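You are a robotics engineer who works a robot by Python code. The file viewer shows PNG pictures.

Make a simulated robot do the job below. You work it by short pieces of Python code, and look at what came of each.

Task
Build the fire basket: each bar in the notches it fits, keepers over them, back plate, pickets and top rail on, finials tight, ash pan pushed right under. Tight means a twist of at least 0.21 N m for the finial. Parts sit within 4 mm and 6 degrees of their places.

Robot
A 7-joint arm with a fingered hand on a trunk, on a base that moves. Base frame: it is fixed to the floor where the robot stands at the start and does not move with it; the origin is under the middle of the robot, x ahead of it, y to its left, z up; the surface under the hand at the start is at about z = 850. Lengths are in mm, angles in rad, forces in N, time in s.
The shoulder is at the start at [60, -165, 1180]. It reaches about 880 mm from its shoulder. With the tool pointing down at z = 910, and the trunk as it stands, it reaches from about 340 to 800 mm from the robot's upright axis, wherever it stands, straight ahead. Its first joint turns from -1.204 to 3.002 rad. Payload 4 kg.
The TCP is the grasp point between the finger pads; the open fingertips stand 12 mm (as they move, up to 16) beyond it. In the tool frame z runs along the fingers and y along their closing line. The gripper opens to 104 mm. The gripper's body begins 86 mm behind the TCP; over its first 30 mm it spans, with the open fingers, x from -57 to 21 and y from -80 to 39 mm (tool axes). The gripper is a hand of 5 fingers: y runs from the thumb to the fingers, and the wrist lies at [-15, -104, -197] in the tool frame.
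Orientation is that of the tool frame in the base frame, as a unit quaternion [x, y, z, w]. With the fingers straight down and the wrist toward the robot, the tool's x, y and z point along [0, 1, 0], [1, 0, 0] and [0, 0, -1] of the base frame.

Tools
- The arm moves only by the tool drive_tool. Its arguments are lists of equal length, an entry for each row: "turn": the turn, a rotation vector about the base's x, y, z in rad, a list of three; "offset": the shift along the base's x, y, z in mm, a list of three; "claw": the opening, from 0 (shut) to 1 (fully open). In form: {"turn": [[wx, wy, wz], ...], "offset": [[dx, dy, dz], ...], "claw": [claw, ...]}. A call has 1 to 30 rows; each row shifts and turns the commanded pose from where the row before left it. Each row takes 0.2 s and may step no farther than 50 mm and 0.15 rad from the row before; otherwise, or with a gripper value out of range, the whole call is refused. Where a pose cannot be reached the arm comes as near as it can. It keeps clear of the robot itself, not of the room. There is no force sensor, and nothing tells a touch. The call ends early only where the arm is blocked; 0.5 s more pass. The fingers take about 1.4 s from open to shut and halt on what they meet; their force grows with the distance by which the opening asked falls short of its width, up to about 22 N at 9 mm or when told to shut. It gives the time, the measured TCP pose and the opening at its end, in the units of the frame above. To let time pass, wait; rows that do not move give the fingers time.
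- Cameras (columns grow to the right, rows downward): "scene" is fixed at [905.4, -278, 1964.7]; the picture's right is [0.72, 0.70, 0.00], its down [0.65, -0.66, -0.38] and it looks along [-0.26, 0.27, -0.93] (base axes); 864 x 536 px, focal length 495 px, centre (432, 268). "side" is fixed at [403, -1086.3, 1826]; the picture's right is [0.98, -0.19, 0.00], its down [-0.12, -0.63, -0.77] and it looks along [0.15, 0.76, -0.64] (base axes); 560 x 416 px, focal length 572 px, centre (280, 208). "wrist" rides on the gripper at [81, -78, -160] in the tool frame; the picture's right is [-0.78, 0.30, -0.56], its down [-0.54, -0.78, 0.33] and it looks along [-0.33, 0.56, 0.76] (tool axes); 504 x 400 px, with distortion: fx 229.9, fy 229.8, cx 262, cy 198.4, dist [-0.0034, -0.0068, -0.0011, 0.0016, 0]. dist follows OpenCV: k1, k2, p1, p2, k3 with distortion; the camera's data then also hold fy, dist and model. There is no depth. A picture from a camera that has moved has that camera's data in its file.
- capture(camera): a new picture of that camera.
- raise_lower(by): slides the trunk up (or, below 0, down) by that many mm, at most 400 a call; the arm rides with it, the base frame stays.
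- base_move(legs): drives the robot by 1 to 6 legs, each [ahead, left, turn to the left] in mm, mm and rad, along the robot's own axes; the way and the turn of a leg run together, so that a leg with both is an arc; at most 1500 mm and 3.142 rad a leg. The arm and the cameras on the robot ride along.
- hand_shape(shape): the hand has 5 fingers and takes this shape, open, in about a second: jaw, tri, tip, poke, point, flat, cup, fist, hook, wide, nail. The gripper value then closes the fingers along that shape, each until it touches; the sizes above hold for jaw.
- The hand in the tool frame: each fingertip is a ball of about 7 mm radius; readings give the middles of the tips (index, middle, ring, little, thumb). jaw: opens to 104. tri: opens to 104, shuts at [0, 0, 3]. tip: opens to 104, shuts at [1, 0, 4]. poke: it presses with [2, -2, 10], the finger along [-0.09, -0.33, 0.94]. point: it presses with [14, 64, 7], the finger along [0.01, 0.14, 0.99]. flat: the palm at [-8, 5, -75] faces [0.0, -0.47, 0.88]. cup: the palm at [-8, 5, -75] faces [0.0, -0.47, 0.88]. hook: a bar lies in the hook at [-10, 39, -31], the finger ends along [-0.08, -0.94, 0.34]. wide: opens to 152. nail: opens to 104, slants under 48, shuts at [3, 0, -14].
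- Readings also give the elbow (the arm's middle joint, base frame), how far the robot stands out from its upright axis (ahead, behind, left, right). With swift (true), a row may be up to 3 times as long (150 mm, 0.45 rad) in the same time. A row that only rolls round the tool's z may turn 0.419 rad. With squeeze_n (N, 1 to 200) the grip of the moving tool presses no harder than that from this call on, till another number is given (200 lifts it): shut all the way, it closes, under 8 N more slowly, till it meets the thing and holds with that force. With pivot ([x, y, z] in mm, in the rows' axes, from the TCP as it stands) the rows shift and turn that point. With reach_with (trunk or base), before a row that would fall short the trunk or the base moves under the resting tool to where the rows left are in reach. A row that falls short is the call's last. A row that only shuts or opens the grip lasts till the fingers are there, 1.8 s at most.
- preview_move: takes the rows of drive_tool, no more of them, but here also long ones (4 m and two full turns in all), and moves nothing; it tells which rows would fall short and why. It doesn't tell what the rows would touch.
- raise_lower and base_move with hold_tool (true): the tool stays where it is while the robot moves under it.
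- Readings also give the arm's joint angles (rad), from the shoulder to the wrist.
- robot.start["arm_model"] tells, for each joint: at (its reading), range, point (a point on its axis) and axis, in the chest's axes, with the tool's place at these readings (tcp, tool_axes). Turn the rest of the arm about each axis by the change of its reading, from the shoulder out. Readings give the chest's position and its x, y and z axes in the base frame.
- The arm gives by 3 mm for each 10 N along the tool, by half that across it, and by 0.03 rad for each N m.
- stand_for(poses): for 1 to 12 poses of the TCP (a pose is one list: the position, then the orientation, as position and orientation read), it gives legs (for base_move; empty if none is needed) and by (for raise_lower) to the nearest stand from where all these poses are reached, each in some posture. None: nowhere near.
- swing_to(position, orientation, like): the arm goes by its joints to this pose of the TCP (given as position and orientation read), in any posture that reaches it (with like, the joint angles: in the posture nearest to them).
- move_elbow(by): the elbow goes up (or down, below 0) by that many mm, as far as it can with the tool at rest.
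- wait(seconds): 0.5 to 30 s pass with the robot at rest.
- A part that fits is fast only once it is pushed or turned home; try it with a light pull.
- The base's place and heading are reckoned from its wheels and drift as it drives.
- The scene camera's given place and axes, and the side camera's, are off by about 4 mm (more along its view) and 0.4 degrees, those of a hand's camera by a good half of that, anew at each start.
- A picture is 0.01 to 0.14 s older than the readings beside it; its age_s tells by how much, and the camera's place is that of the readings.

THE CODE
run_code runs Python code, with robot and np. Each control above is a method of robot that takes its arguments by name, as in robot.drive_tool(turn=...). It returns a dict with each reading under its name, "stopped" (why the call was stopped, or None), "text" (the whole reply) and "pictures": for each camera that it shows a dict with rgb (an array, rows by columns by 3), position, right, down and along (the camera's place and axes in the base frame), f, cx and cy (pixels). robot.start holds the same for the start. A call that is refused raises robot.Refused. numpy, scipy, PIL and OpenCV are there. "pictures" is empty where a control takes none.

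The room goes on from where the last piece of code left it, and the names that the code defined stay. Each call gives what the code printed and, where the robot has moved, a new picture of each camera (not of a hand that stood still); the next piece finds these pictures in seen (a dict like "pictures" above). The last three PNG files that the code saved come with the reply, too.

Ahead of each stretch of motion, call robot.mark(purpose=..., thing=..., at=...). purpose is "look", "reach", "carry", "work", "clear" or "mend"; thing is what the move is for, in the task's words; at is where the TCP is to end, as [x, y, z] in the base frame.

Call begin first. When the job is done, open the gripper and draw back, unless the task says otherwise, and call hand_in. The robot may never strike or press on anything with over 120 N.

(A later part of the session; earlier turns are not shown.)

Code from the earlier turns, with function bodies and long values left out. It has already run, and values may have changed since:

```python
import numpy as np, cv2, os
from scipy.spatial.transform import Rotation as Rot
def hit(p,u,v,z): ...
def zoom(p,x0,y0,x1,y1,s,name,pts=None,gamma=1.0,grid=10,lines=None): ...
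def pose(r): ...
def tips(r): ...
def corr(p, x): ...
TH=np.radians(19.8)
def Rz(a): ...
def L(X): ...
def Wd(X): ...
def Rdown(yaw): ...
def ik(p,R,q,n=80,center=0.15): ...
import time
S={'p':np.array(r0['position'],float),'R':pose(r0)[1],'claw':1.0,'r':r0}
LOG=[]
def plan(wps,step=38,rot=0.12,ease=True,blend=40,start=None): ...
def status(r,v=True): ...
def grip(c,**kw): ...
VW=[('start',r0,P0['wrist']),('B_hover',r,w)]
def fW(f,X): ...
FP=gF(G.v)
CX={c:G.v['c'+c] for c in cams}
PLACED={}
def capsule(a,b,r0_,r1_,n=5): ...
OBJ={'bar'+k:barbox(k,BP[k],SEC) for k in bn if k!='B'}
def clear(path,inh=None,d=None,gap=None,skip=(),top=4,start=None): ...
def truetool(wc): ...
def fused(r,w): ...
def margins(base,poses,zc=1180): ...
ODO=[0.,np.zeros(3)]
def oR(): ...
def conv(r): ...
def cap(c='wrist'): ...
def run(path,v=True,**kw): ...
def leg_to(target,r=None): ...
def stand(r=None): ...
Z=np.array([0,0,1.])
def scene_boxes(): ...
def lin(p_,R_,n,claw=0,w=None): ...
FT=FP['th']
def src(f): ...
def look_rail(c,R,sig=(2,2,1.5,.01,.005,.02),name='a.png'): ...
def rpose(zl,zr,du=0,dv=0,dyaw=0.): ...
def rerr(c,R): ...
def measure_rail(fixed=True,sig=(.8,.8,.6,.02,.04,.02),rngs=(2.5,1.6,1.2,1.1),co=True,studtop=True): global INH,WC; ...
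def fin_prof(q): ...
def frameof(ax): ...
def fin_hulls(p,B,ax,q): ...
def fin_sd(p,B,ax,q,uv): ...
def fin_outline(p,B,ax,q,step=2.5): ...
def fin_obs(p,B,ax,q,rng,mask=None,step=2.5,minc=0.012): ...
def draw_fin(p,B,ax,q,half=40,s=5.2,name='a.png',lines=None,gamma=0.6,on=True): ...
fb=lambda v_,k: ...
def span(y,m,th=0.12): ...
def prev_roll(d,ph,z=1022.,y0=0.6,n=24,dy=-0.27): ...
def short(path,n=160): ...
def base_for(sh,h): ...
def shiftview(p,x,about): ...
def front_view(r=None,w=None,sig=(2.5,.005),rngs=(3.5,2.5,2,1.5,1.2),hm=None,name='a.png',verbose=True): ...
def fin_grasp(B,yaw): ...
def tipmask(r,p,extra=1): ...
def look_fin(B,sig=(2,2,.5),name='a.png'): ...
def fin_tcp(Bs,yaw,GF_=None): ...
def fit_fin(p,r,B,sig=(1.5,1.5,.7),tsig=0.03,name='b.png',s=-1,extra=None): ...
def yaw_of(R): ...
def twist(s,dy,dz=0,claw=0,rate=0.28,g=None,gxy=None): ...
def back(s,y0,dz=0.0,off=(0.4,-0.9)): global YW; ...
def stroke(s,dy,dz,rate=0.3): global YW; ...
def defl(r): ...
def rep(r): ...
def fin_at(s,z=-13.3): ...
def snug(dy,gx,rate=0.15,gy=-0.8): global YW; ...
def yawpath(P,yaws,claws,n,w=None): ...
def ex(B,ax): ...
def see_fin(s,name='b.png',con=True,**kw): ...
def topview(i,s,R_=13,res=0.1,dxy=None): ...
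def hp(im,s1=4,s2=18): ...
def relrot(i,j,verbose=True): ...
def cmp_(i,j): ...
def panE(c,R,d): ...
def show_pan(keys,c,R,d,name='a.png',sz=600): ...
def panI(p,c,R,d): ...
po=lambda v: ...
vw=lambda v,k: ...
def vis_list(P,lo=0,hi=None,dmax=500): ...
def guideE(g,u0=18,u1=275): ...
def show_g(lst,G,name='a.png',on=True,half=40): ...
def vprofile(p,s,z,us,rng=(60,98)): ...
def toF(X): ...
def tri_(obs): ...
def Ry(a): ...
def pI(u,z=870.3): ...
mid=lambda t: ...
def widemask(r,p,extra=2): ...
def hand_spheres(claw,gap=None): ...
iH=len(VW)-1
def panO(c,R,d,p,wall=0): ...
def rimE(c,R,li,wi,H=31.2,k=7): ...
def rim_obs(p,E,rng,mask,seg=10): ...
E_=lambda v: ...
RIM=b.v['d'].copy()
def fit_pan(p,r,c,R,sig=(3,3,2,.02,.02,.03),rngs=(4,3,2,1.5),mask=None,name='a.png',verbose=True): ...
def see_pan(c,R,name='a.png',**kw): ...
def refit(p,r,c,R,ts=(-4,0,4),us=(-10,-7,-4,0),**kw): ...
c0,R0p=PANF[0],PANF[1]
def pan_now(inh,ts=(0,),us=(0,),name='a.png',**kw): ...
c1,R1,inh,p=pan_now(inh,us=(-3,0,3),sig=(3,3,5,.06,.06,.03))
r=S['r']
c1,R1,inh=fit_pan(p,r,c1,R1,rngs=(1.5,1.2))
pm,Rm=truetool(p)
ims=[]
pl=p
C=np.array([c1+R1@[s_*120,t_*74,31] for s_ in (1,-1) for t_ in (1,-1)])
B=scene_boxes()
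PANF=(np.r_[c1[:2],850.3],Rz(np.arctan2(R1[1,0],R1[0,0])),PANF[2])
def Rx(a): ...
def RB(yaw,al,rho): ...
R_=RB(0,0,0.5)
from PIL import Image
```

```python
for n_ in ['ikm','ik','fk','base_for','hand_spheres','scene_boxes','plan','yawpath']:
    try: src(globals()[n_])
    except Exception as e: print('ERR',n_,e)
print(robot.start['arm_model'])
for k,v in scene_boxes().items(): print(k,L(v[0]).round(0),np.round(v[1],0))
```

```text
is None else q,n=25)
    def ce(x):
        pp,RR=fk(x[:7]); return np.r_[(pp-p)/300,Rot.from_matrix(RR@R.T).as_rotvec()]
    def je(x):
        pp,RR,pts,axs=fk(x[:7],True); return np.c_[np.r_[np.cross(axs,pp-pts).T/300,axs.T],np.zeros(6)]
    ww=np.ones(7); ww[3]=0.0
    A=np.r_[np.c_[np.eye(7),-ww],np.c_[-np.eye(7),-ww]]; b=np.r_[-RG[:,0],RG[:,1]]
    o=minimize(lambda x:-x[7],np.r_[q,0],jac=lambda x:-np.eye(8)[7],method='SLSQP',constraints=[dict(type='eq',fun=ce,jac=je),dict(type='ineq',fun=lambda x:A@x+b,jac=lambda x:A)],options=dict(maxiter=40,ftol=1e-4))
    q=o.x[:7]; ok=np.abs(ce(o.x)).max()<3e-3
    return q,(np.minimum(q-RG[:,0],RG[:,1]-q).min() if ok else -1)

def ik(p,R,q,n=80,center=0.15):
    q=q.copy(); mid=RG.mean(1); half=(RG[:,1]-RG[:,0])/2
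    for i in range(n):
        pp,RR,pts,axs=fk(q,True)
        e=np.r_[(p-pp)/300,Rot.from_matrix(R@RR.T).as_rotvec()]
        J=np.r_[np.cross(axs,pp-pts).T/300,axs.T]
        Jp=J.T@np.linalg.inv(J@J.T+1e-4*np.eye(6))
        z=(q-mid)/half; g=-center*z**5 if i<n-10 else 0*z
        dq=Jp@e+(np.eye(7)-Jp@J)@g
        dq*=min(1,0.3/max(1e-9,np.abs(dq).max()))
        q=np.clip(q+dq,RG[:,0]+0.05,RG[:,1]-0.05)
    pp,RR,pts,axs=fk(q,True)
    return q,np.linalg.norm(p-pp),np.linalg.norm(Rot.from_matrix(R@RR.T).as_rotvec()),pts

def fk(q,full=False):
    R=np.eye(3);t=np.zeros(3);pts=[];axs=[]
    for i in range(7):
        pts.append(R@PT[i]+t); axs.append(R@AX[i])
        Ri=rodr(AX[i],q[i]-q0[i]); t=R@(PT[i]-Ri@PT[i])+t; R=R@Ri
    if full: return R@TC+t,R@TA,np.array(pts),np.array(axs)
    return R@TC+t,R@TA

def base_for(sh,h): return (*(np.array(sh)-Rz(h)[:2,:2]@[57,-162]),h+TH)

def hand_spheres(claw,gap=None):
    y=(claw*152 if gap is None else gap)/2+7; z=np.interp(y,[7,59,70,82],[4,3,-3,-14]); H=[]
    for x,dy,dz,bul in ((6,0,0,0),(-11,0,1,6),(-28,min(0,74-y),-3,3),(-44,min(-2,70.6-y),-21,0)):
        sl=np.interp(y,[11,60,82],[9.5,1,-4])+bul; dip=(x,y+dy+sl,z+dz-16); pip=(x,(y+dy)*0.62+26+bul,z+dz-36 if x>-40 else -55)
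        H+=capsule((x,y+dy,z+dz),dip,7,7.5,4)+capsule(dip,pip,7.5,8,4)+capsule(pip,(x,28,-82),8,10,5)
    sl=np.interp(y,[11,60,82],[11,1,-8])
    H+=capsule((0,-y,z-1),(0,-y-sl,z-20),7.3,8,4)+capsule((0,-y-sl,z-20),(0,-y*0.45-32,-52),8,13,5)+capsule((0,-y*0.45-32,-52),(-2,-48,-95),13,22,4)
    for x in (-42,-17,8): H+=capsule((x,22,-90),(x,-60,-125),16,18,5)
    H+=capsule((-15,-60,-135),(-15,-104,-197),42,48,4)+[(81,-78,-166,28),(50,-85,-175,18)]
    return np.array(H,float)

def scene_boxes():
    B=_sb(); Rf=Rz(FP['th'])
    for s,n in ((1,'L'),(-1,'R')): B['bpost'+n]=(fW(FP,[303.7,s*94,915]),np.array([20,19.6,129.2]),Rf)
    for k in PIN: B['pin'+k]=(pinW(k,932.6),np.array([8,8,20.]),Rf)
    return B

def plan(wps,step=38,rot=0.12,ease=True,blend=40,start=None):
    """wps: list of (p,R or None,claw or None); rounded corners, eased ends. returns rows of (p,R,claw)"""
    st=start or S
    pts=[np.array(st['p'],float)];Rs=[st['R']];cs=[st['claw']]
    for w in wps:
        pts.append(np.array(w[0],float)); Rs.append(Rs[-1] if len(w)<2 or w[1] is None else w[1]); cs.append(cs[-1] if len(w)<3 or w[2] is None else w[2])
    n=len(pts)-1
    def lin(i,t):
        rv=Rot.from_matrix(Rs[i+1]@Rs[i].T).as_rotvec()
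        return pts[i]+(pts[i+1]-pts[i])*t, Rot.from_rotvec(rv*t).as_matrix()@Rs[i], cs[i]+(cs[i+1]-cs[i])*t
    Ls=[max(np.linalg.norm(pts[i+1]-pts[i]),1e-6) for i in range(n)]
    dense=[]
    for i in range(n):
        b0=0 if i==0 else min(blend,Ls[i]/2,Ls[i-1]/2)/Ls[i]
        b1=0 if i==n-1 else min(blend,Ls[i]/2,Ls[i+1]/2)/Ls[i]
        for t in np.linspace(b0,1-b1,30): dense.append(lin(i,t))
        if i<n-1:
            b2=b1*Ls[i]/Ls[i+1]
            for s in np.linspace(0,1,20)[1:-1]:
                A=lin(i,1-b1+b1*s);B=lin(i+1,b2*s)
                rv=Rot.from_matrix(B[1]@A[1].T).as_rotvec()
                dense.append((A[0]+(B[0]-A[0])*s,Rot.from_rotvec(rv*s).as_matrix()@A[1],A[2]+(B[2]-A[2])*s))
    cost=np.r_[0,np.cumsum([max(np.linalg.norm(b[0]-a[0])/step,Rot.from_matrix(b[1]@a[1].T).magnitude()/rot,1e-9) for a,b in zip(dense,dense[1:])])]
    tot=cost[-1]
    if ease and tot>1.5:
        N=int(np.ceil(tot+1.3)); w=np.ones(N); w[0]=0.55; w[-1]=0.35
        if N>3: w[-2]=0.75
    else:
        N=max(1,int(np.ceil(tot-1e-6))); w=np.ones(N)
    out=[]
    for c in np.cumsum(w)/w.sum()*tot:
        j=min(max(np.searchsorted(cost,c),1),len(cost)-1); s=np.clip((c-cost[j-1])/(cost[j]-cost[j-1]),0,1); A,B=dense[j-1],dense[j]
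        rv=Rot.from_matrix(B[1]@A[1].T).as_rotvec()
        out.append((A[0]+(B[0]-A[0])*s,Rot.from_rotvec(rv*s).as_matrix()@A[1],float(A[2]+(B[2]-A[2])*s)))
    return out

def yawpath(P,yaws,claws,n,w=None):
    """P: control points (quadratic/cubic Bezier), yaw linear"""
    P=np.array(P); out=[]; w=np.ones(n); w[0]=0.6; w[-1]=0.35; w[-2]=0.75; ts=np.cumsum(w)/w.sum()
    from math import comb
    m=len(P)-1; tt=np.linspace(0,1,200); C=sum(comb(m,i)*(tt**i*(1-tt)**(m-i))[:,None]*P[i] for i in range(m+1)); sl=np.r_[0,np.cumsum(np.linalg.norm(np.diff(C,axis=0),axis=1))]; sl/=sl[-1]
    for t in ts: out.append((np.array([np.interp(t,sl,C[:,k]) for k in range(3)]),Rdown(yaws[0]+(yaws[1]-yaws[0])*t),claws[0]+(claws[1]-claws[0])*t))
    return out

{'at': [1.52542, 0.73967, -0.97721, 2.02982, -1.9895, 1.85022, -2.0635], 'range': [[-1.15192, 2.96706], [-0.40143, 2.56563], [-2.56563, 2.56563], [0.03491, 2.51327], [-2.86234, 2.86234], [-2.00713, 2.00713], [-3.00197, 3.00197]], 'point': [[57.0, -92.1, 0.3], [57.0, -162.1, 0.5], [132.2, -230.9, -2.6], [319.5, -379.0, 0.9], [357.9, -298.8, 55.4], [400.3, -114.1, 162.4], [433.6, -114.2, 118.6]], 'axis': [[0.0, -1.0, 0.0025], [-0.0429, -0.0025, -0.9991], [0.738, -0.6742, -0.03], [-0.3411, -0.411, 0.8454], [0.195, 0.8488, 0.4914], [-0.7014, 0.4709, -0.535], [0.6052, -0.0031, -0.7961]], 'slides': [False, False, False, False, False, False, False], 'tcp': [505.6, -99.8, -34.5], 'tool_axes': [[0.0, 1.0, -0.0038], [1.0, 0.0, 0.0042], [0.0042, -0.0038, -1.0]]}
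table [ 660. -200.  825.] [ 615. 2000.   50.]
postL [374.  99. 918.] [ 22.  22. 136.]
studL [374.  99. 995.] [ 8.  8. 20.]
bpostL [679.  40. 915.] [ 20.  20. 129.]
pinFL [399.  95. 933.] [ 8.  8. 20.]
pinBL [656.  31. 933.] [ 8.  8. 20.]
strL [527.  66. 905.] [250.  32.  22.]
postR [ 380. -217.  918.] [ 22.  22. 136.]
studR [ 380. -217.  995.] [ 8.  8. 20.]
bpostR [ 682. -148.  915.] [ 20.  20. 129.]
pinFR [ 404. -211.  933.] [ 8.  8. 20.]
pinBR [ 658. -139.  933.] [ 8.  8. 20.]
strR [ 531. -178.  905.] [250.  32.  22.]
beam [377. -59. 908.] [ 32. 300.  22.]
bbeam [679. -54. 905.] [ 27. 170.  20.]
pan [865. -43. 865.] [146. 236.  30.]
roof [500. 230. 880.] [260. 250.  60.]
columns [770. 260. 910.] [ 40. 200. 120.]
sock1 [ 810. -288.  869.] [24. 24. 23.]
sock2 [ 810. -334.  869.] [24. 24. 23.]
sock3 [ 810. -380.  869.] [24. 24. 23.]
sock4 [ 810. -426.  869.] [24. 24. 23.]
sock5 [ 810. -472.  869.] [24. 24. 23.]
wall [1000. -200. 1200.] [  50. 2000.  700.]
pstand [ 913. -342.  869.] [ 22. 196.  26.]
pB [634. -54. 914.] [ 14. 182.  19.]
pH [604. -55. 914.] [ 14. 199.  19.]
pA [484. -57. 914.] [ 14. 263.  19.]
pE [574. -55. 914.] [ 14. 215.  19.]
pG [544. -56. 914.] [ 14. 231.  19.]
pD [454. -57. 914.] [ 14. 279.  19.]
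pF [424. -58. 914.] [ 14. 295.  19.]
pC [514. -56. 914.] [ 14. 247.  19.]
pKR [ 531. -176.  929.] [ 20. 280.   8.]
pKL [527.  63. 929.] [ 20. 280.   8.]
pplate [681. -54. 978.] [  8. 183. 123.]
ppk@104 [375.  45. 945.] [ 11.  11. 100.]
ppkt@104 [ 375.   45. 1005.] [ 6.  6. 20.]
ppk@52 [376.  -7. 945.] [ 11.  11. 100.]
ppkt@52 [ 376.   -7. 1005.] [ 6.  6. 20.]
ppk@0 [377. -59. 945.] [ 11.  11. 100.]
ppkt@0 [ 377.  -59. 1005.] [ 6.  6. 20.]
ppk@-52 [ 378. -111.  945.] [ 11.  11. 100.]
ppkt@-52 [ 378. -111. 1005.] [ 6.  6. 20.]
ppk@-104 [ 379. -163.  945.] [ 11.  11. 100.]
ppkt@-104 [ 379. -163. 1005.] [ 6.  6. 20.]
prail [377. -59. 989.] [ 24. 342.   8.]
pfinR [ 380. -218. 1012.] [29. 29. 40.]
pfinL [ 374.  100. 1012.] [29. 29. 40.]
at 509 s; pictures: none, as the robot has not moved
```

```python
OBJ['wall']=(Wd([1020,-200,1200]),)+tuple(OBJ['wall'][1:]) if len(OBJ['wall'])==3 else OBJ['wall']
print(OBJ['wall'])
cP,RP0,dP=PANF; yawP=np.arctan2(RP0[1,0],RP0[0,0]); print('yawP',yawP,stand())
def armq(p,R,q,base=None,zc=1262.5):
    base=base or stand(); Rb=Rz(base[2]); o=Wd([base[0],base[1],zc])
    q1,ep,er,pts=ik(Rb.T@(p-o),Rb.T@R,np.array(q,float),center=0.05)
    return q1,ep,er,pts@Rb.T+o
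def armclear(pts,p,R,skip=('table',)):
    B=scene_boxes(); X=np.array(capsule(pts[3],pts[5],55,48,14)+capsule(pts[1],pts[3],70,60,10)+capsule(pts[5],p+R@[-15,-104,-197],48,48,3)); best=[]
    for n,(c,dd,Rb) in B.items():
        q=np.abs((X[:,:3]-c)@Rb)-dd/2; best.append(((np.linalg.norm(np.maximum(q,0),axis=1)+np.minimum(q.max(1),0)-X[:,3]).min(),n))
    return [(round(a),b) for a,b in sorted(best)[:2]]
qn=S['r']['joint angles']
q1,ep,er,pts=armq(S['p'],S['R'],qn); print('now',q1.round(2),ep,armclear(pts,S['p'],S['R']),'elbow',L(pts[3]).round(),'wrist',L(pts[5]).round(),L(S['p']+S['R']@[-15,-104,-197]).round())
for drag in (0,25,45):
  for rho in (0,-10,-15,-20):
    p=cP+RP0@[-20,-73+drag,16.5]; R=RB(yawP,np.radians(12),np.radians(rho))
    for zc in (1262.5,1200):
        q1,ep,er,pts=armq(p,R,qn,zc=zc); print(drag,rho,zc,'dist',np.linalg.norm(p+R@[-15,-104,-197]-pts[1]).round(),'ep',round(ep,1),q1.round(2),armclear(pts,p,R),'wrist',L(pts[5]).round())
```

```text
(array([1027.44596838,  157.33652486, 1200.        ]), array([  50., 2000.,  700.]), array([[ 0.93498655, -0.35468318,  0.        ],
       [ 0.35468318,  0.93498655,  0.        ],
       [ 0.        ,  0.        ,  1.        ]]))
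yawP 1.9043946417176683 (np.float64(61.10577033547743), np.float64(-318.3965267112613), np.float64(1.3533865107372374))
now [ 1.17  1.08 -1.68  1.03 -2.34  0.42 -1.29] 2.5421149729252077e-13 [(5, 'pplate'), (32, 'bpostR')] elbow [ 561. -374. 1192.] wrist [ 743. -158. 1041.] [ 744. -158. 1041.]
0 0 1262.5 dist 679.0 ep 35.3 [ 1.16  0.65 -1.85  0.08 -1.2   0.58 -2.56] [(6, 'pplate'), (51, 'bpostR')] wrist [ 813. -141. 1042.]
0 0 1200 dist 662.0 ep 1.6 [ 1.31  0.7  -1.74  0.18 -1.48  0.67 -2.48] [(8, 'pplate'), (58, 'bpostR')] wrist [ 829. -122. 1056.]
0 -10 1262.5 dist 659.0 ep 0.0 [ 1.19  0.71 -1.82  0.31 -1.87  0.44 -1.95] [(-2, 'pplate'), (47, 'bpostR')] wrist [ 798. -116. 1036.]
0 -10 1200 dist 640.0 ep 0.0 [ 1.35  0.88 -1.85  0.64 -2.06  0.58 -1.78] [(6, 'pplate'), (47, 'bpostR')] wrist [ 798. -116. 1036.]
0 -15 1262.5 dist 651.0 ep 0.0 [ 1.21  0.77 -1.89  0.47 -2.24  0.45 -1.52] [(-10, 'pplate'), (35, 'bpostR')] wrist [ 783. -114. 1024.]
0 -15 1200 dist 631.0 ep 0.0 [ 1.35  0.91 -1.87  0.73 -2.31  0.6  -1.53] [(-5, 'pplate'), (33, 'bpostR')] wrist [ 783. -114. 1024.]
0 -20 1262.5 dist 646.0 ep 0.0 [ 1.21  0.78 -1.95  0.56 -2.51  0.5  -1.21] [(-22, 'pplate'), (20, 'bpostR')] wrist [ 769. -111. 1010.]
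0 -20 1200 dist 624.0 ep 0.0 [ 1.35  0.92 -1.9   0.8  -2.52  0.63 -1.3 ] [(-15, 'pplate'), (19, 'bpostR')] wrist [ 769. -111. 1010.]
25 0 1262.5 dist 657.0 ep 0.0 [ 1.22  0.76 -1.75  0.36 -1.63  0.57 -2.23] [(17, 'pplate'), (66, 'bpostR')] wrist [ 805. -121. 1057.]
25 0 1200 dist 640.0 ep 0.0 [ 1.37  0.9  -1.79  0.64 -1.79  0.68 -2.07] [(21, 'pplate'), (65, 'bpostR')] wrist [ 805. -121. 1057.]
25 -10 1262.5 dist 637.0 ep 0.0 [ 1.24  0.86 -1.86  0.67 -2.22  0.53 -1.56] [(-1, 'pplate'), (43, 'bpostR')] wrist [ 773. -116. 1036.]
25 -10 1200 dist 618.0 ep 0.0 [ 1.38  0.97 -1.85  0.85 -2.23  0.66 -1.6 ] [(-1, 'pplate'), (40, 'bpostR')] wrist [ 773. -116. 1036.]
25 -15 1262.5 dist 630.0 ep 0.0 [ 1.24  0.87 -1.89  0.74 -2.46  0.57 -1.3 ] [(-16, 'pplate'), (28, 'bpostR')] wrist [ 758. -113. 1024.]
25 -15 1200 dist 609.0 ep 0.0 [ 1.37  0.98 -1.86  0.92 -2.44  0.69 -1.4 ] [(-14, 'pplate'), (25, 'bpostR')] wrist [ 758. -113. 1024.]
25 -20 1262.5 dist 625.0 ep 0.0 [ 1.24  0.87 -1.94  0.79 -2.65  0.62 -1.08] [(-30, 'pplate'), (11, 'bpostR')] wrist [ 744. -110. 1010.]
25 -20 1200 dist 603.0 ep 0.0 [ 1.36  0.98 -1.89  0.97 -2.61  0.73 -1.22] [(-26, 'pplate'), (9, 'bpostR')] wrist [ 744. -110. 1010.]
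45 0 1262.5 dist 639.0 ep 0.0 [ 1.26  0.87 -1.81  0.64 -1.84  0.59 -1.94] [(18, 'pplate'), (64, 'bpostR')] wrist [ 785. -121. 1057.]
45 0 1200 dist 622.0 ep 0.0 [ 1.4   0.98 -1.81  0.82 -1.91  0.71 -1.91] [(17, 'pplate'), (61, 'bpostR')] wrist [ 785. -121. 1057.]
45 -10 1262.5 dist 620.0 ep 0.0 [ 1.26  0.92 -1.85  0.83 -2.35  0.6  -1.42] [(-8, 'pplate'), (34, 'bpostR')] wrist [ 753. -116. 1036.]
45 -10 1200 dist 600.0 ep 0.0 [ 1.38  1.02 -1.84  0.99 -2.32  0.72 -1.5 ] [(-9, 'pplate'), (32, 'bpostR')] wrist [ 753. -116. 1036.]
45 -15 1262.5 dist 614.0 ep 0.0 [ 1.25  0.93 -1.87  0.89 -2.56  0.65 -1.21] [(-24, 'pplate'), (17, 'bpostR')] wrist [ 738. -113. 1024.]
45 -15 1200 dist 592.0 ep 0.0 [ 1.37  1.03 -1.85  1.05 -2.51  0.76 -1.33] [(-24, 'pplate'), (15, 'bpostR')] wrist [ 738. -113. 1024.]
45 -20 1262.5 dist 609.0 ep 0.0 [ 1.25  0.92 -1.93  0.92 -2.72  0.71 -1.03] [(-37, 'pplate'), (1, 'bpostR')] wrist [ 724. -110. 1010.]
45 -20 1200 dist 586.0 ep 0.0 [ 1.36  1.02 -1.88  1.09 -2.66  0.8  -1.17] [(-36, 'pplate'), (-1, 'bpostR')] wrist [ 724. -110. 1010.]
at 509 s; pictures: none, as the robot has not moved
```

```python
st0=stand()
for db in ((45,0),(60,0),(60,-30),(75,0),(75,-30)):
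  for rho in (0,-8):
    p=cP+RP0@[-20,-73,16.5]; R=RB(yawP,np.radians(12),np.radians(rho)); bs=(st0[0]+db[0],st0[1]+db[1],st0[2])
    q1,ep,er,pts=armq(p,R,qn,base=bs); print(db,rho,'dist',np.linalg.norm(p+R@[-15,-104,-197]-pts[1]).round(),'ep',round(ep,1),q1.round(2),armclear(pts,p,R),'elbow',L(pts[3]).round())
dg=np.radians
INS=[('pre',fW(FP,[-190,-73,1000]),RB(FT,dg(12),dg(0))),('land',fW(FP,[-170,-73,868]),RB(FT,dg(12),dg(33))),('in',fW(FP,[-27,-73,868]),RB(FT,dg(12),dg(25))),
     ('push0',fW(FP,[-205,0,875]),RB(FT,dg(30),dg(15))),('push1',fW(FP,[-22,0,875]),RB(FT,dg(35),dg(15)))]
t0=time.time(); res=[]
for h in (-90,-60,-30,0,30):
    for a in (-300,-200,-100,0):
        for b in (-350,-200,-50,100,250):
            m=margins((a,b,dg(h)+TH),INS,1262.5); res.append((m.min(),h,a,b,m))
    if time.time()-t0>100: break
for x in sorted(res,key=lambda x:-x[0])[:30]: print(x[1:4],x[4].round(2))
```

```text
(45, 0) 0 dist 639.0 ep 0.0 [ 1.26  0.88 -1.81  0.64 -1.85  0.58 -1.94] [(48, 'pplate'), (87, 'bpostR')] elbow [ 601. -303. 1188.]
(45, 0) -8 dist 623.0 ep 0.0 [ 1.26  0.92 -1.85  0.81 -2.26  0.59 -1.51] [(30, 'pplate'), (67, 'bpostR')] elbow [ 604. -318. 1191.]
(60, 0) 0 dist 626.0 ep 0.0 [ 1.27  0.93 -1.82  0.78 -1.96  0.61 -1.8 ] [(55, 'pplate'), (92, 'bpostR')] elbow [ 620. -320. 1195.]
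(60, 0) -8 dist 611.0 ep 0.0 [ 1.26  0.96 -1.84  0.91 -2.34  0.63 -1.43] [(36, 'pplate'), (70, 'bpostR')] elbow [ 621. -331. 1195.]
(60, -30) 0 dist 638.0 ep 0.0 [ 1.27  0.83 -1.82  0.66 -1.9   0.62 -1.86] [(52, 'pplate'), (89, 'bpostR')] elbow [ 613. -318. 1188.]
(60, -30) -8 dist 623.0 ep 0.0 [ 1.28  0.87 -1.86  0.81 -2.28  0.63 -1.46] [(34, 'pplate'), (68, 'bpostR')] elbow [ 616. -330. 1190.]
(75, 0) 0 dist 613.0 ep 0.0 [ 1.28  0.97 -1.82  0.89 -2.06  0.64 -1.7 ] [(62, 'pplate'), (95, 'bpostR')] elbow [ 638. -333. 1200.]
(75, 0) -8 dist 598.0 ep 0.0 [ 1.26  0.99 -1.83  1.01 -2.41  0.68 -1.36] [(41, 'pplate'), (72, 'bpostR')] elbow [ 638. -342. 1198.]
(75, -30) 0 dist 625.0 ep 0.0 [ 1.29  0.88 -1.83  0.79 -2.01  0.65 -1.73] [(59, 'pplate'), (94, 'bpostR')] elbow [ 633. -333. 1195.]
(75, -30) -8 dist 611.0 ep 0.0 [ 1.28  0.9  -1.86  0.91 -2.35  0.68 -1.38] [(39, 'pplate'), (71, 'bpostR')] elbow [ 634. -342. 1194.]
(0, -300, -50) [0.38 0.68 0.77 0.43 0.54]
(0, -300, 100) [0.36 0.71 0.82 0.33 0.45]
(30, -300, -200) [0.32 0.54 0.72 0.4  0.56]
(0, -200, -50) [0.32 0.35 0.7  0.32 0.48]
(30, -200, -350) [0.37 0.61 0.64 0.31 0.45]
(-30, -200, 100) [0.44 0.66 0.62 0.31 0.43]
(30, -200, -200) [0.36 0.27 0.66 0.35 0.44]
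(30, -300, -50) [0.22 0.42 0.8  0.31 0.47]
(0, -200, -200) [0.29 0.55 0.59 0.21 0.32]
(0, -300, -200) [0.3  0.72 0.36 0.3  0.21]
(-30, -200, -50) [0.24 0.65 0.34 0.25 0.18]
(0, -300, 250) [0.42 0.94 0.47 0.18 0.41]
(30, -100, -350) [0.33 0.45 0.59 0.18 0.37]
(-60, -100, 100) [0.31 0.63 0.25 0.22 0.18]
(-30, -200, 250) [0.48 0.88 0.6  0.17 0.38]
(30, -300, -350) [0.33 0.71 0.49 0.42 0.16]
(-30, -100, -50) [0.22 0.32 0.51 0.14 0.26]
(0, -200, 100) [0.14 0.38 0.78 0.15 0.33]
(30, -300, 100) [0.22 0.52 0.92 0.14 0.33]
(-60, -100, 250) [0.48 0.81 0.36 0.11 0.33]
(-30, -100, 100) [0.11 0.34 0.72 0.12 0.32]
(0, -100, -200) [0.22 0.31 0.6  0.08 0.27]
(30, -100, -200) [0.21 0.08 0.43 0.33 0.35]
(0, -100, -50) [0.06 0.09 0.51 0.19 0.37]
(-90, 0, 250) [0.46 0.48 0.05 0.09 0.19]
(30, -300, 250) [0.37 0.68 0.9  0.02 0.26]
(-90, 0, 100) [0.16 0.47 0.04 0.02 0.03]
(30, 0, -350) [0.2  0.39 0.55 0.02 0.25]
(-30, -300, 100) [ 0.48  0.78 -0.01  0.42  0.31]
(-30, 0, -50) [ 0.05  0.06  0.48 -0.02  0.21]
at 509 s; pictures: none, as the robot has not moved
```

```python
seen_={}
for l in LOG:
    if l.get('shape') in('jaw','wide') and 'fingertips' in l and 8<l['finger_gap']<60: seen_[int(l['finger_gap']//6)]=(l['shape'],l['finger_gap'],l['fingertips'])
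for k in sorted(seen_): print(seen_[k])
ALP=dg(12); RHO0=dg(-4)
pPin=cP+RP0@[-20,-73,16.0]; RPin=RB(yawP,ALP,RHO0)
aW=Wd([1,0,0])-Wd([0,0,0])
pHov=pPin+Z*44-aW*65
pth=[(S['p']+Z*0.5,S['R'],0.74)]+plan([(S['p']+Z*12,None,0.6),(pHov,RPin,0.22)],step=15,rot=0.09,blend=8,start=dict(p=S['p']+Z*0.5,R=S['R'],claw=0.74))
print(len(pth),short(pth)); clear(pth,skip=('pan',))
for p,R,c in pth:
    q1,ep,er,pts=armq(p,R,qn); print(armclear(pts,p,R),round(c,2),(RP0.T@(p-cP)).round(1))
```

```text
7 None
clear: hand-pplate 10.4@0, hand-table 15.5@0, hand-bpostR 32.3@0, hand-wall 53.4@0 of 7
[(5, 'pplate'), (32, 'bpostR')] 0.74 [-6.7  2.9 31.9]
[(7, 'pplate'), (38, 'bpostR')] 0.65 [-6.7  2.9 39.1]
[(12, 'pplate'), (52, 'bpostR')] 0.51 [-9.9  0.4 47.2]
[(17, 'pplate'), (62, 'bpostR')] 0.42 [-13.4  -2.3  51.3]
[(24, 'pplate'), (71, 'bpostR')] 0.32 [-16.9  -5.   55.5]
[(29, 'pplate'), (78, 'bpostR')] 0.25 [-19.6  -7.1  58.6]
[(32, 'pplate'), (81, 'bpostR')] 0.22 [-20.8  -8.   60. ]
at 509 s; pictures: scene, wrist, side
```

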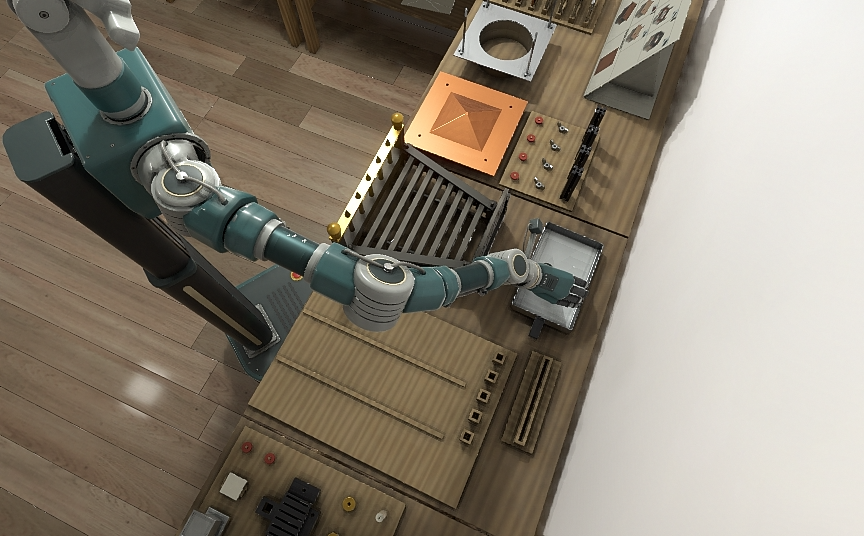

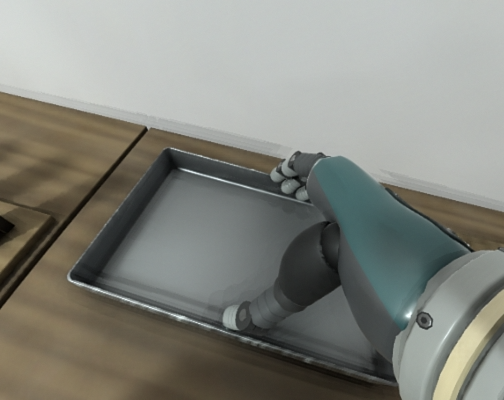

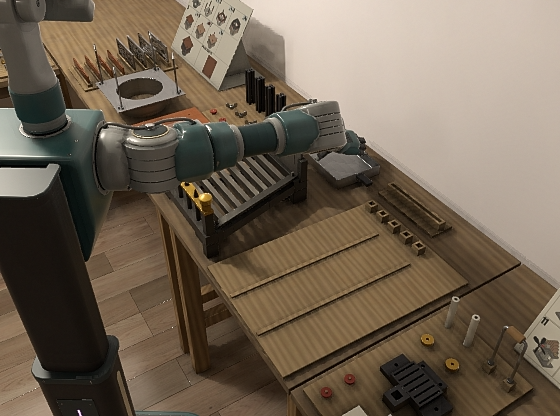

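```python
robot.mark(purpose='mend',thing='ash pan',at=[float(x) for x in oR().T@(pPin-ODO[1])])
r=run(pth); print(r['fingertips'])
st0=stand(); 
r=conv(robot.base_move(legs=[leg_to((st0[0]+65,st0[1],st0[2]))])); S['p'],S['R']=pose(r); status(r); print(stand(),r['fingertips'],r['stopped'])
print('tcp in pan',(RP0.T@(S['p']-cP)).round(1))
```

```text
t=511.1 pos [841.5 233.6 909.5] err [-0.1  1.6 -0.8] rot err [-3.4  4.9 -0.1] gap 36.2 q [ 1.54  1.01 -2.14  1.05 -2.12  0.66 -1.49] 
[[6.1, 21.3, 4.1], [-11.5, 24.4, 3.7], [-28.0, 24.7, 0.3], [-43.0, 27.4, -11.7], [0.0, -27.7, 3.0]]
t=512.8 pos [901.4 255.3 909.9] err [0. 0. 0.] rot err [0. 0. 0.] gap 34.0 q [ 1.54  1.01 -2.14  1.05 -2.12  0.66 -1.49] 
(np.float64(126.01790480715006), np.float64(-317.10625606853085), np.float64(1.3533865107372374)) [[5.8, 23.5, 4.2], [-11.5, 24.4, 3.7], [-28.0, 24.7, 0.3], [-43.0, 27.4, -11.7], [0.0, -24.0, 2.8]] None
tcp in pan [-18.4 -72.2  59.6]
at 513 s; pictures: scene, wrist, side
```

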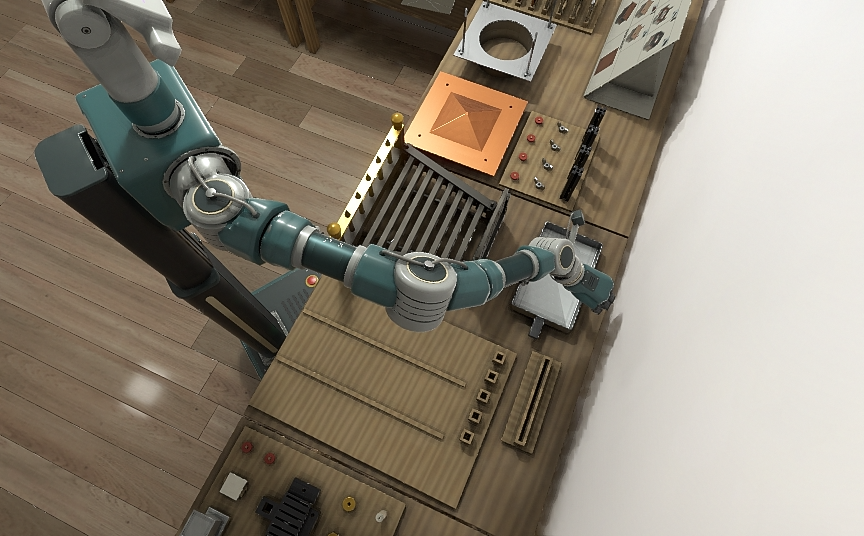

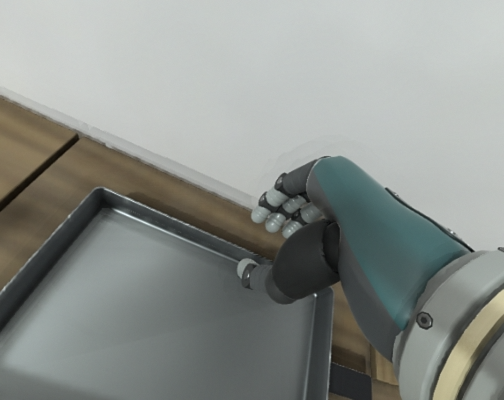

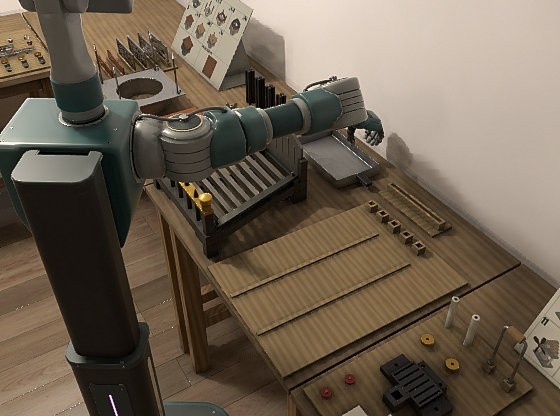

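```python
r=S['r']; time.sleep(0.4); w=fused(r,cap()[0]); VW.append(('pan',r,w)); p=corr(w,CX['wrist'])
c1,R1=refit(p,r,cP,RP0,ts=(-3,0,3),us=(-4,0,4),sig=(3,3,0.7,.003,.003,.02))
c1,R1,inh=fit_pan(p,r,c1,R1,sig=(3,3,0.7,.003,.003,.02),rngs=(1.5,1.2),name=None)
zoom(p,0,120,400,400,3.4,'a.png',gamma=0.7,grid=20,lines=list(rimE(c1,R1,*RIM)),pts=tips(r))
pm,Rm=truetool(p); print('pan moved',(RP0.T@(c1-cP)).round(2),(Rot.from_matrix(R1@RP0.T).as_rotvec()*1000).round(1)); print('tcp in pan',(R1.T@(pm-c1)).round(1))
```

```text
n [15, 0, 11, 12] rms 0.06 shift [ 0.01 -0.   -0.01] [-0.6  0.1 -0.1] sd [0.12 0.13 0.12] [2.3 2.7 1.5]
pan moved [1.19 1.05 0.07] [ 0.5 -1.6  7.3]
tcp in pan [-20.2 -73.5  59.1]
at 513 s; pictures: a.png
```

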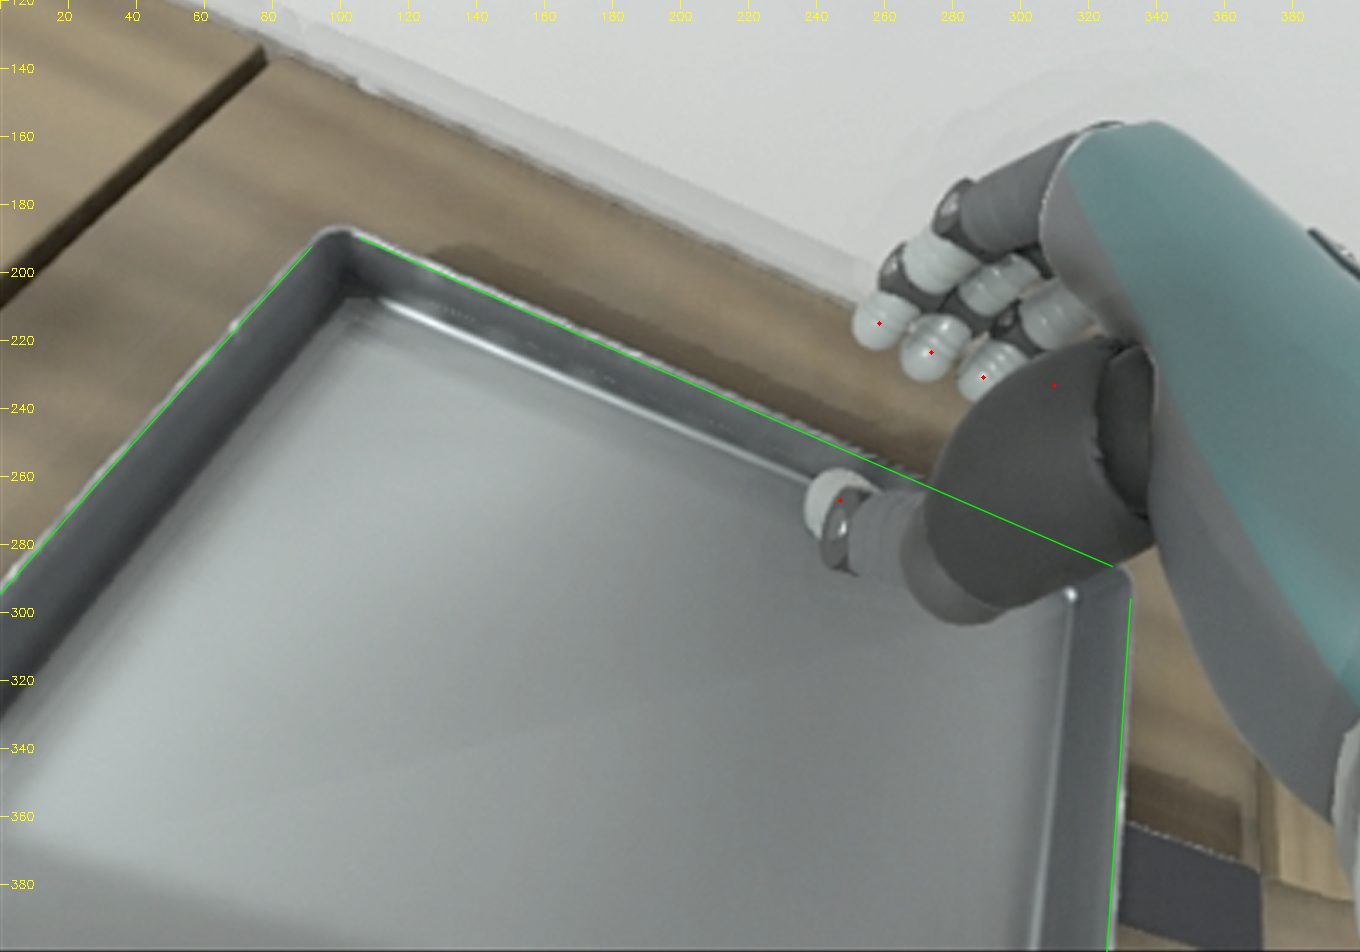

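```python
cP=c1.copy(); cP[2]=850.3; yawP=np.arctan2(R1[1,0],R1[0,0]); RP0=Rz(yawP)
pPin=cP+RP0@[-19,-73,15.8]; RPin=RB(yawP,ALP,RHO0)
robot.mark(purpose='reach',thing='ash pan',at=[float(x) for x in oR().T@(pPin-ODO[1])])
pth=lin(pPin,RPin,5,claw=0.15)
pth=[(p,R,0.22-0.07*(k+1)/5) for k,(p,R,c) in enumerate(pth)]
r=run(pth); rep(r); print((RP0.T@(tips(r)-cP).T).T.round(1))
r=grip(0.0,squeeze_n=200); rep(r); print(r['fingertips']); print((RP0.T@(tips(r)-cP).T).T.round(1))
```

```text
t=514.3 pos [901.8 257.6 867.4] err [0.9 1.3 1.3] rot err [ 6.   0.  -1.8] gap 24.1 q [ 1.43  0.95 -2.13  0.95 -2.14  0.56 -1.43] 
   tips [[5.0, 18.5, 3.7], [-11.0, 19.0, 5.1]] [0.1, -17.0, 2.4] defl -3.1 err tool [ 1.2  1.3 -1. ]
[[-12.7 -93.   15.9]
 [-28.1 -93.5  11.1]
 [-45.1 -93.4  12.7]
 [-62.8 -94.7  21.4]
 [-17.2 -57.5  13.6]]
t=515.8 pos [901.1 257.6 866.3] err [0.2 1.3 0.2] rot err [ 3.1 -1.1  3.7] gap 0.1 q [ 1.43  0.95 -2.13  0.95 -2.14  0.56 -1.44] 
   tips [[5.3, 4.6, 3.1], [-10.7, 6.7, 4.1]] [0.8, -6.3, 3.4] defl -3.5 err tool [1.2 0.6 0.1]
[[5.3, 4.6, 3.1], [-10.7, 6.7, 4.1], [-27.5, 5.8, 0.9], [-43.0, 6.0, -11.6], [0.8, -6.3, 3.4]]
[[-12.1 -78.4  14.4]
 [-27.5 -80.6  10.2]
 [-44.6 -79.5   9.7]
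 [-62.4 -78.9  18.7]
 [-16.3 -67.5  12.4]]
at 516 s; pictures: scene, wrist, side
```

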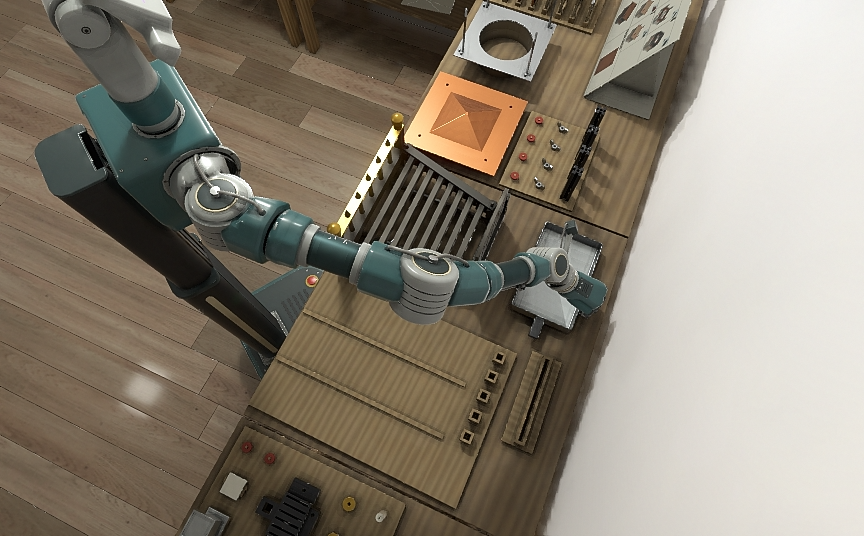

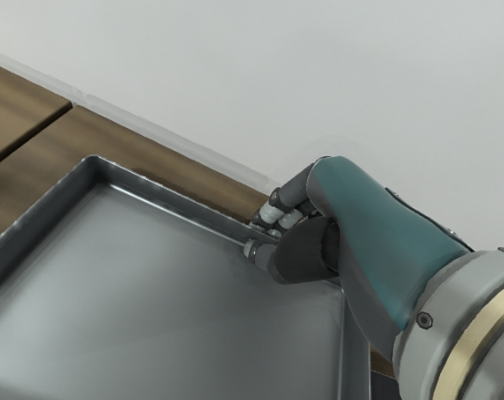

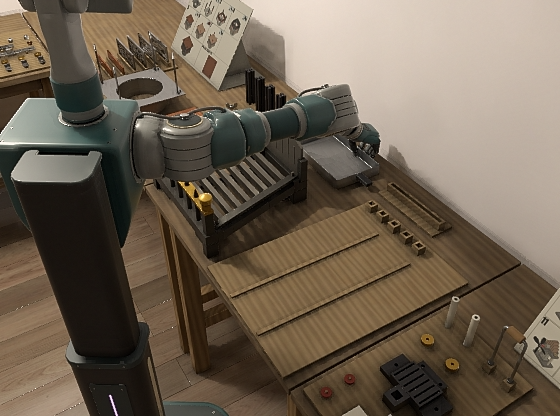

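```python
c1,R1,inh0,p=see_pan(cP,RP0,name=None,sig=(2,2,0.7,.01,.01,.01),rngs=(2.5,1.5,1.2))
print('pan moved',(RP0.T@(c1-cP)).round(2),(Rot.from_matrix(R1@RP0.T).as_rotvec()*1000).round(1))
sA=RP0[:,0]; pivN=cP+RP0@[0,73.5,0]; pG0=S['p'].copy()
def tiltpose(th,rel):
    Rr=Rot.from_rotvec(-sA*th).as_matrix(); return pivN+Rr@(pG0-pivN),Rr@RB(yawP,ALP,rel)
print(tiltpose(dg(20),dg(16))[0]-pG0, Rot.from_matrix(tiltpose(dg(20),dg(16))[1]@RPin.T).as_rotvec())
robot.mark(purpose='carry',thing='ash pan',at=[float(x) for x in oR().T@(fW(FP,[-27,-73,867])-ODO[1])])
ts=[(1-np.cos(np.pi*(k+1)/7))/2 for k in range(7)]
pth=[(*tiltpose(dg(24)*t,RHO0+dg(24)*t),0.0) for t in ts]
r=run(pth); rep(r); print(r['fingertips'])
```

```text
n [16, 0, 5, 13] rms 0.08 shift [-0.46 -0.02  0.13] [-0.9 -4.9  4.1] sd [0.35 0.18 0.22] [5.5 5.7 3.2]
   tcp in pan [-18.18 -74.23  15.99] hand rot in pan [-66.2 316.6 -27.2] pan z 850.4 pan tilt(roll,pitch) [-0.9 -4.9]
pan moved [-0.46 -0.02  0.13] [4.9 0.8 4.1]
[-13.41968043  -4.76023686  49.15309441] [-0.00932059 -0.01123819  0.07112561]
t=517.9 pos [883.8 250.1 924.6] err [0.8 0.1 0.3] rot err [ 3.4 -5.2  0.9] gap 0.1 q [ 1.59  1.08 -2.12  1.19 -2.2   0.68 -1.52] 
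   tips [[8.3, 5.6, 3.0], [-10.0, 4.6, 3.7]] [1.6, -8.0, 3.6] defl -2.45 err tool [-0.2  0.8 -0.3]
[[8.3, 5.6, 3.0], [-10.0, 4.6, 3.7], [-27.0, 2.7, 0.1], [-41.7, 4.9, -13.0], [1.6, -8.0, 3.6]]
at 518 s; pictures: scene, wrist, side
```

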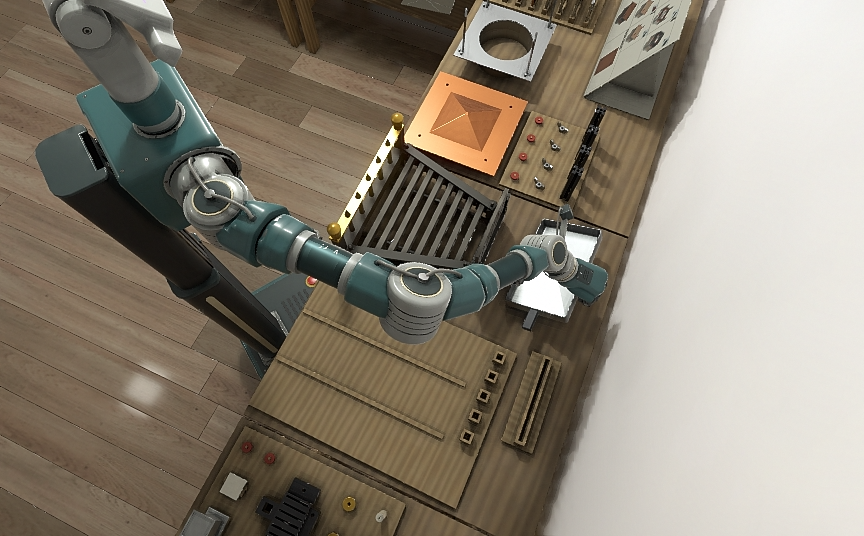

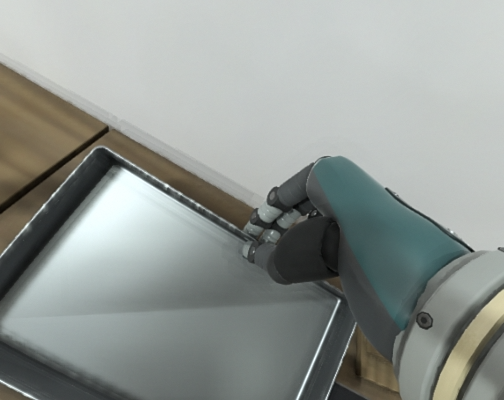

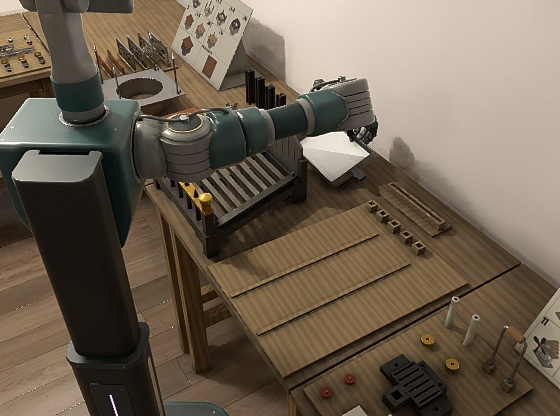

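```python
def panpose(th):
    Rr=Rot.from_rotvec(-sA*th).as_matrix(); return pivN+Rr@(cP-pivN),Rr@RP0
r=S['r']; time.sleep(0.4); w=fused(r,cap()[0]); VW.append(('pan',r,w)); p=corr(w,CX['wrist'])
c2,R2=panpose(dg(24))
zoom(p,0,120,400,400,3.6,'a.png',gamma=0.7,grid=20,lines=list(rimE(c2,R2,*RIM)),pts=tips(r))
zoom(p,0,120,400,400,3.6,'b.png',gamma=0.7,grid=20)
```

```text
at 518 s; pictures: a.png, b.png
```

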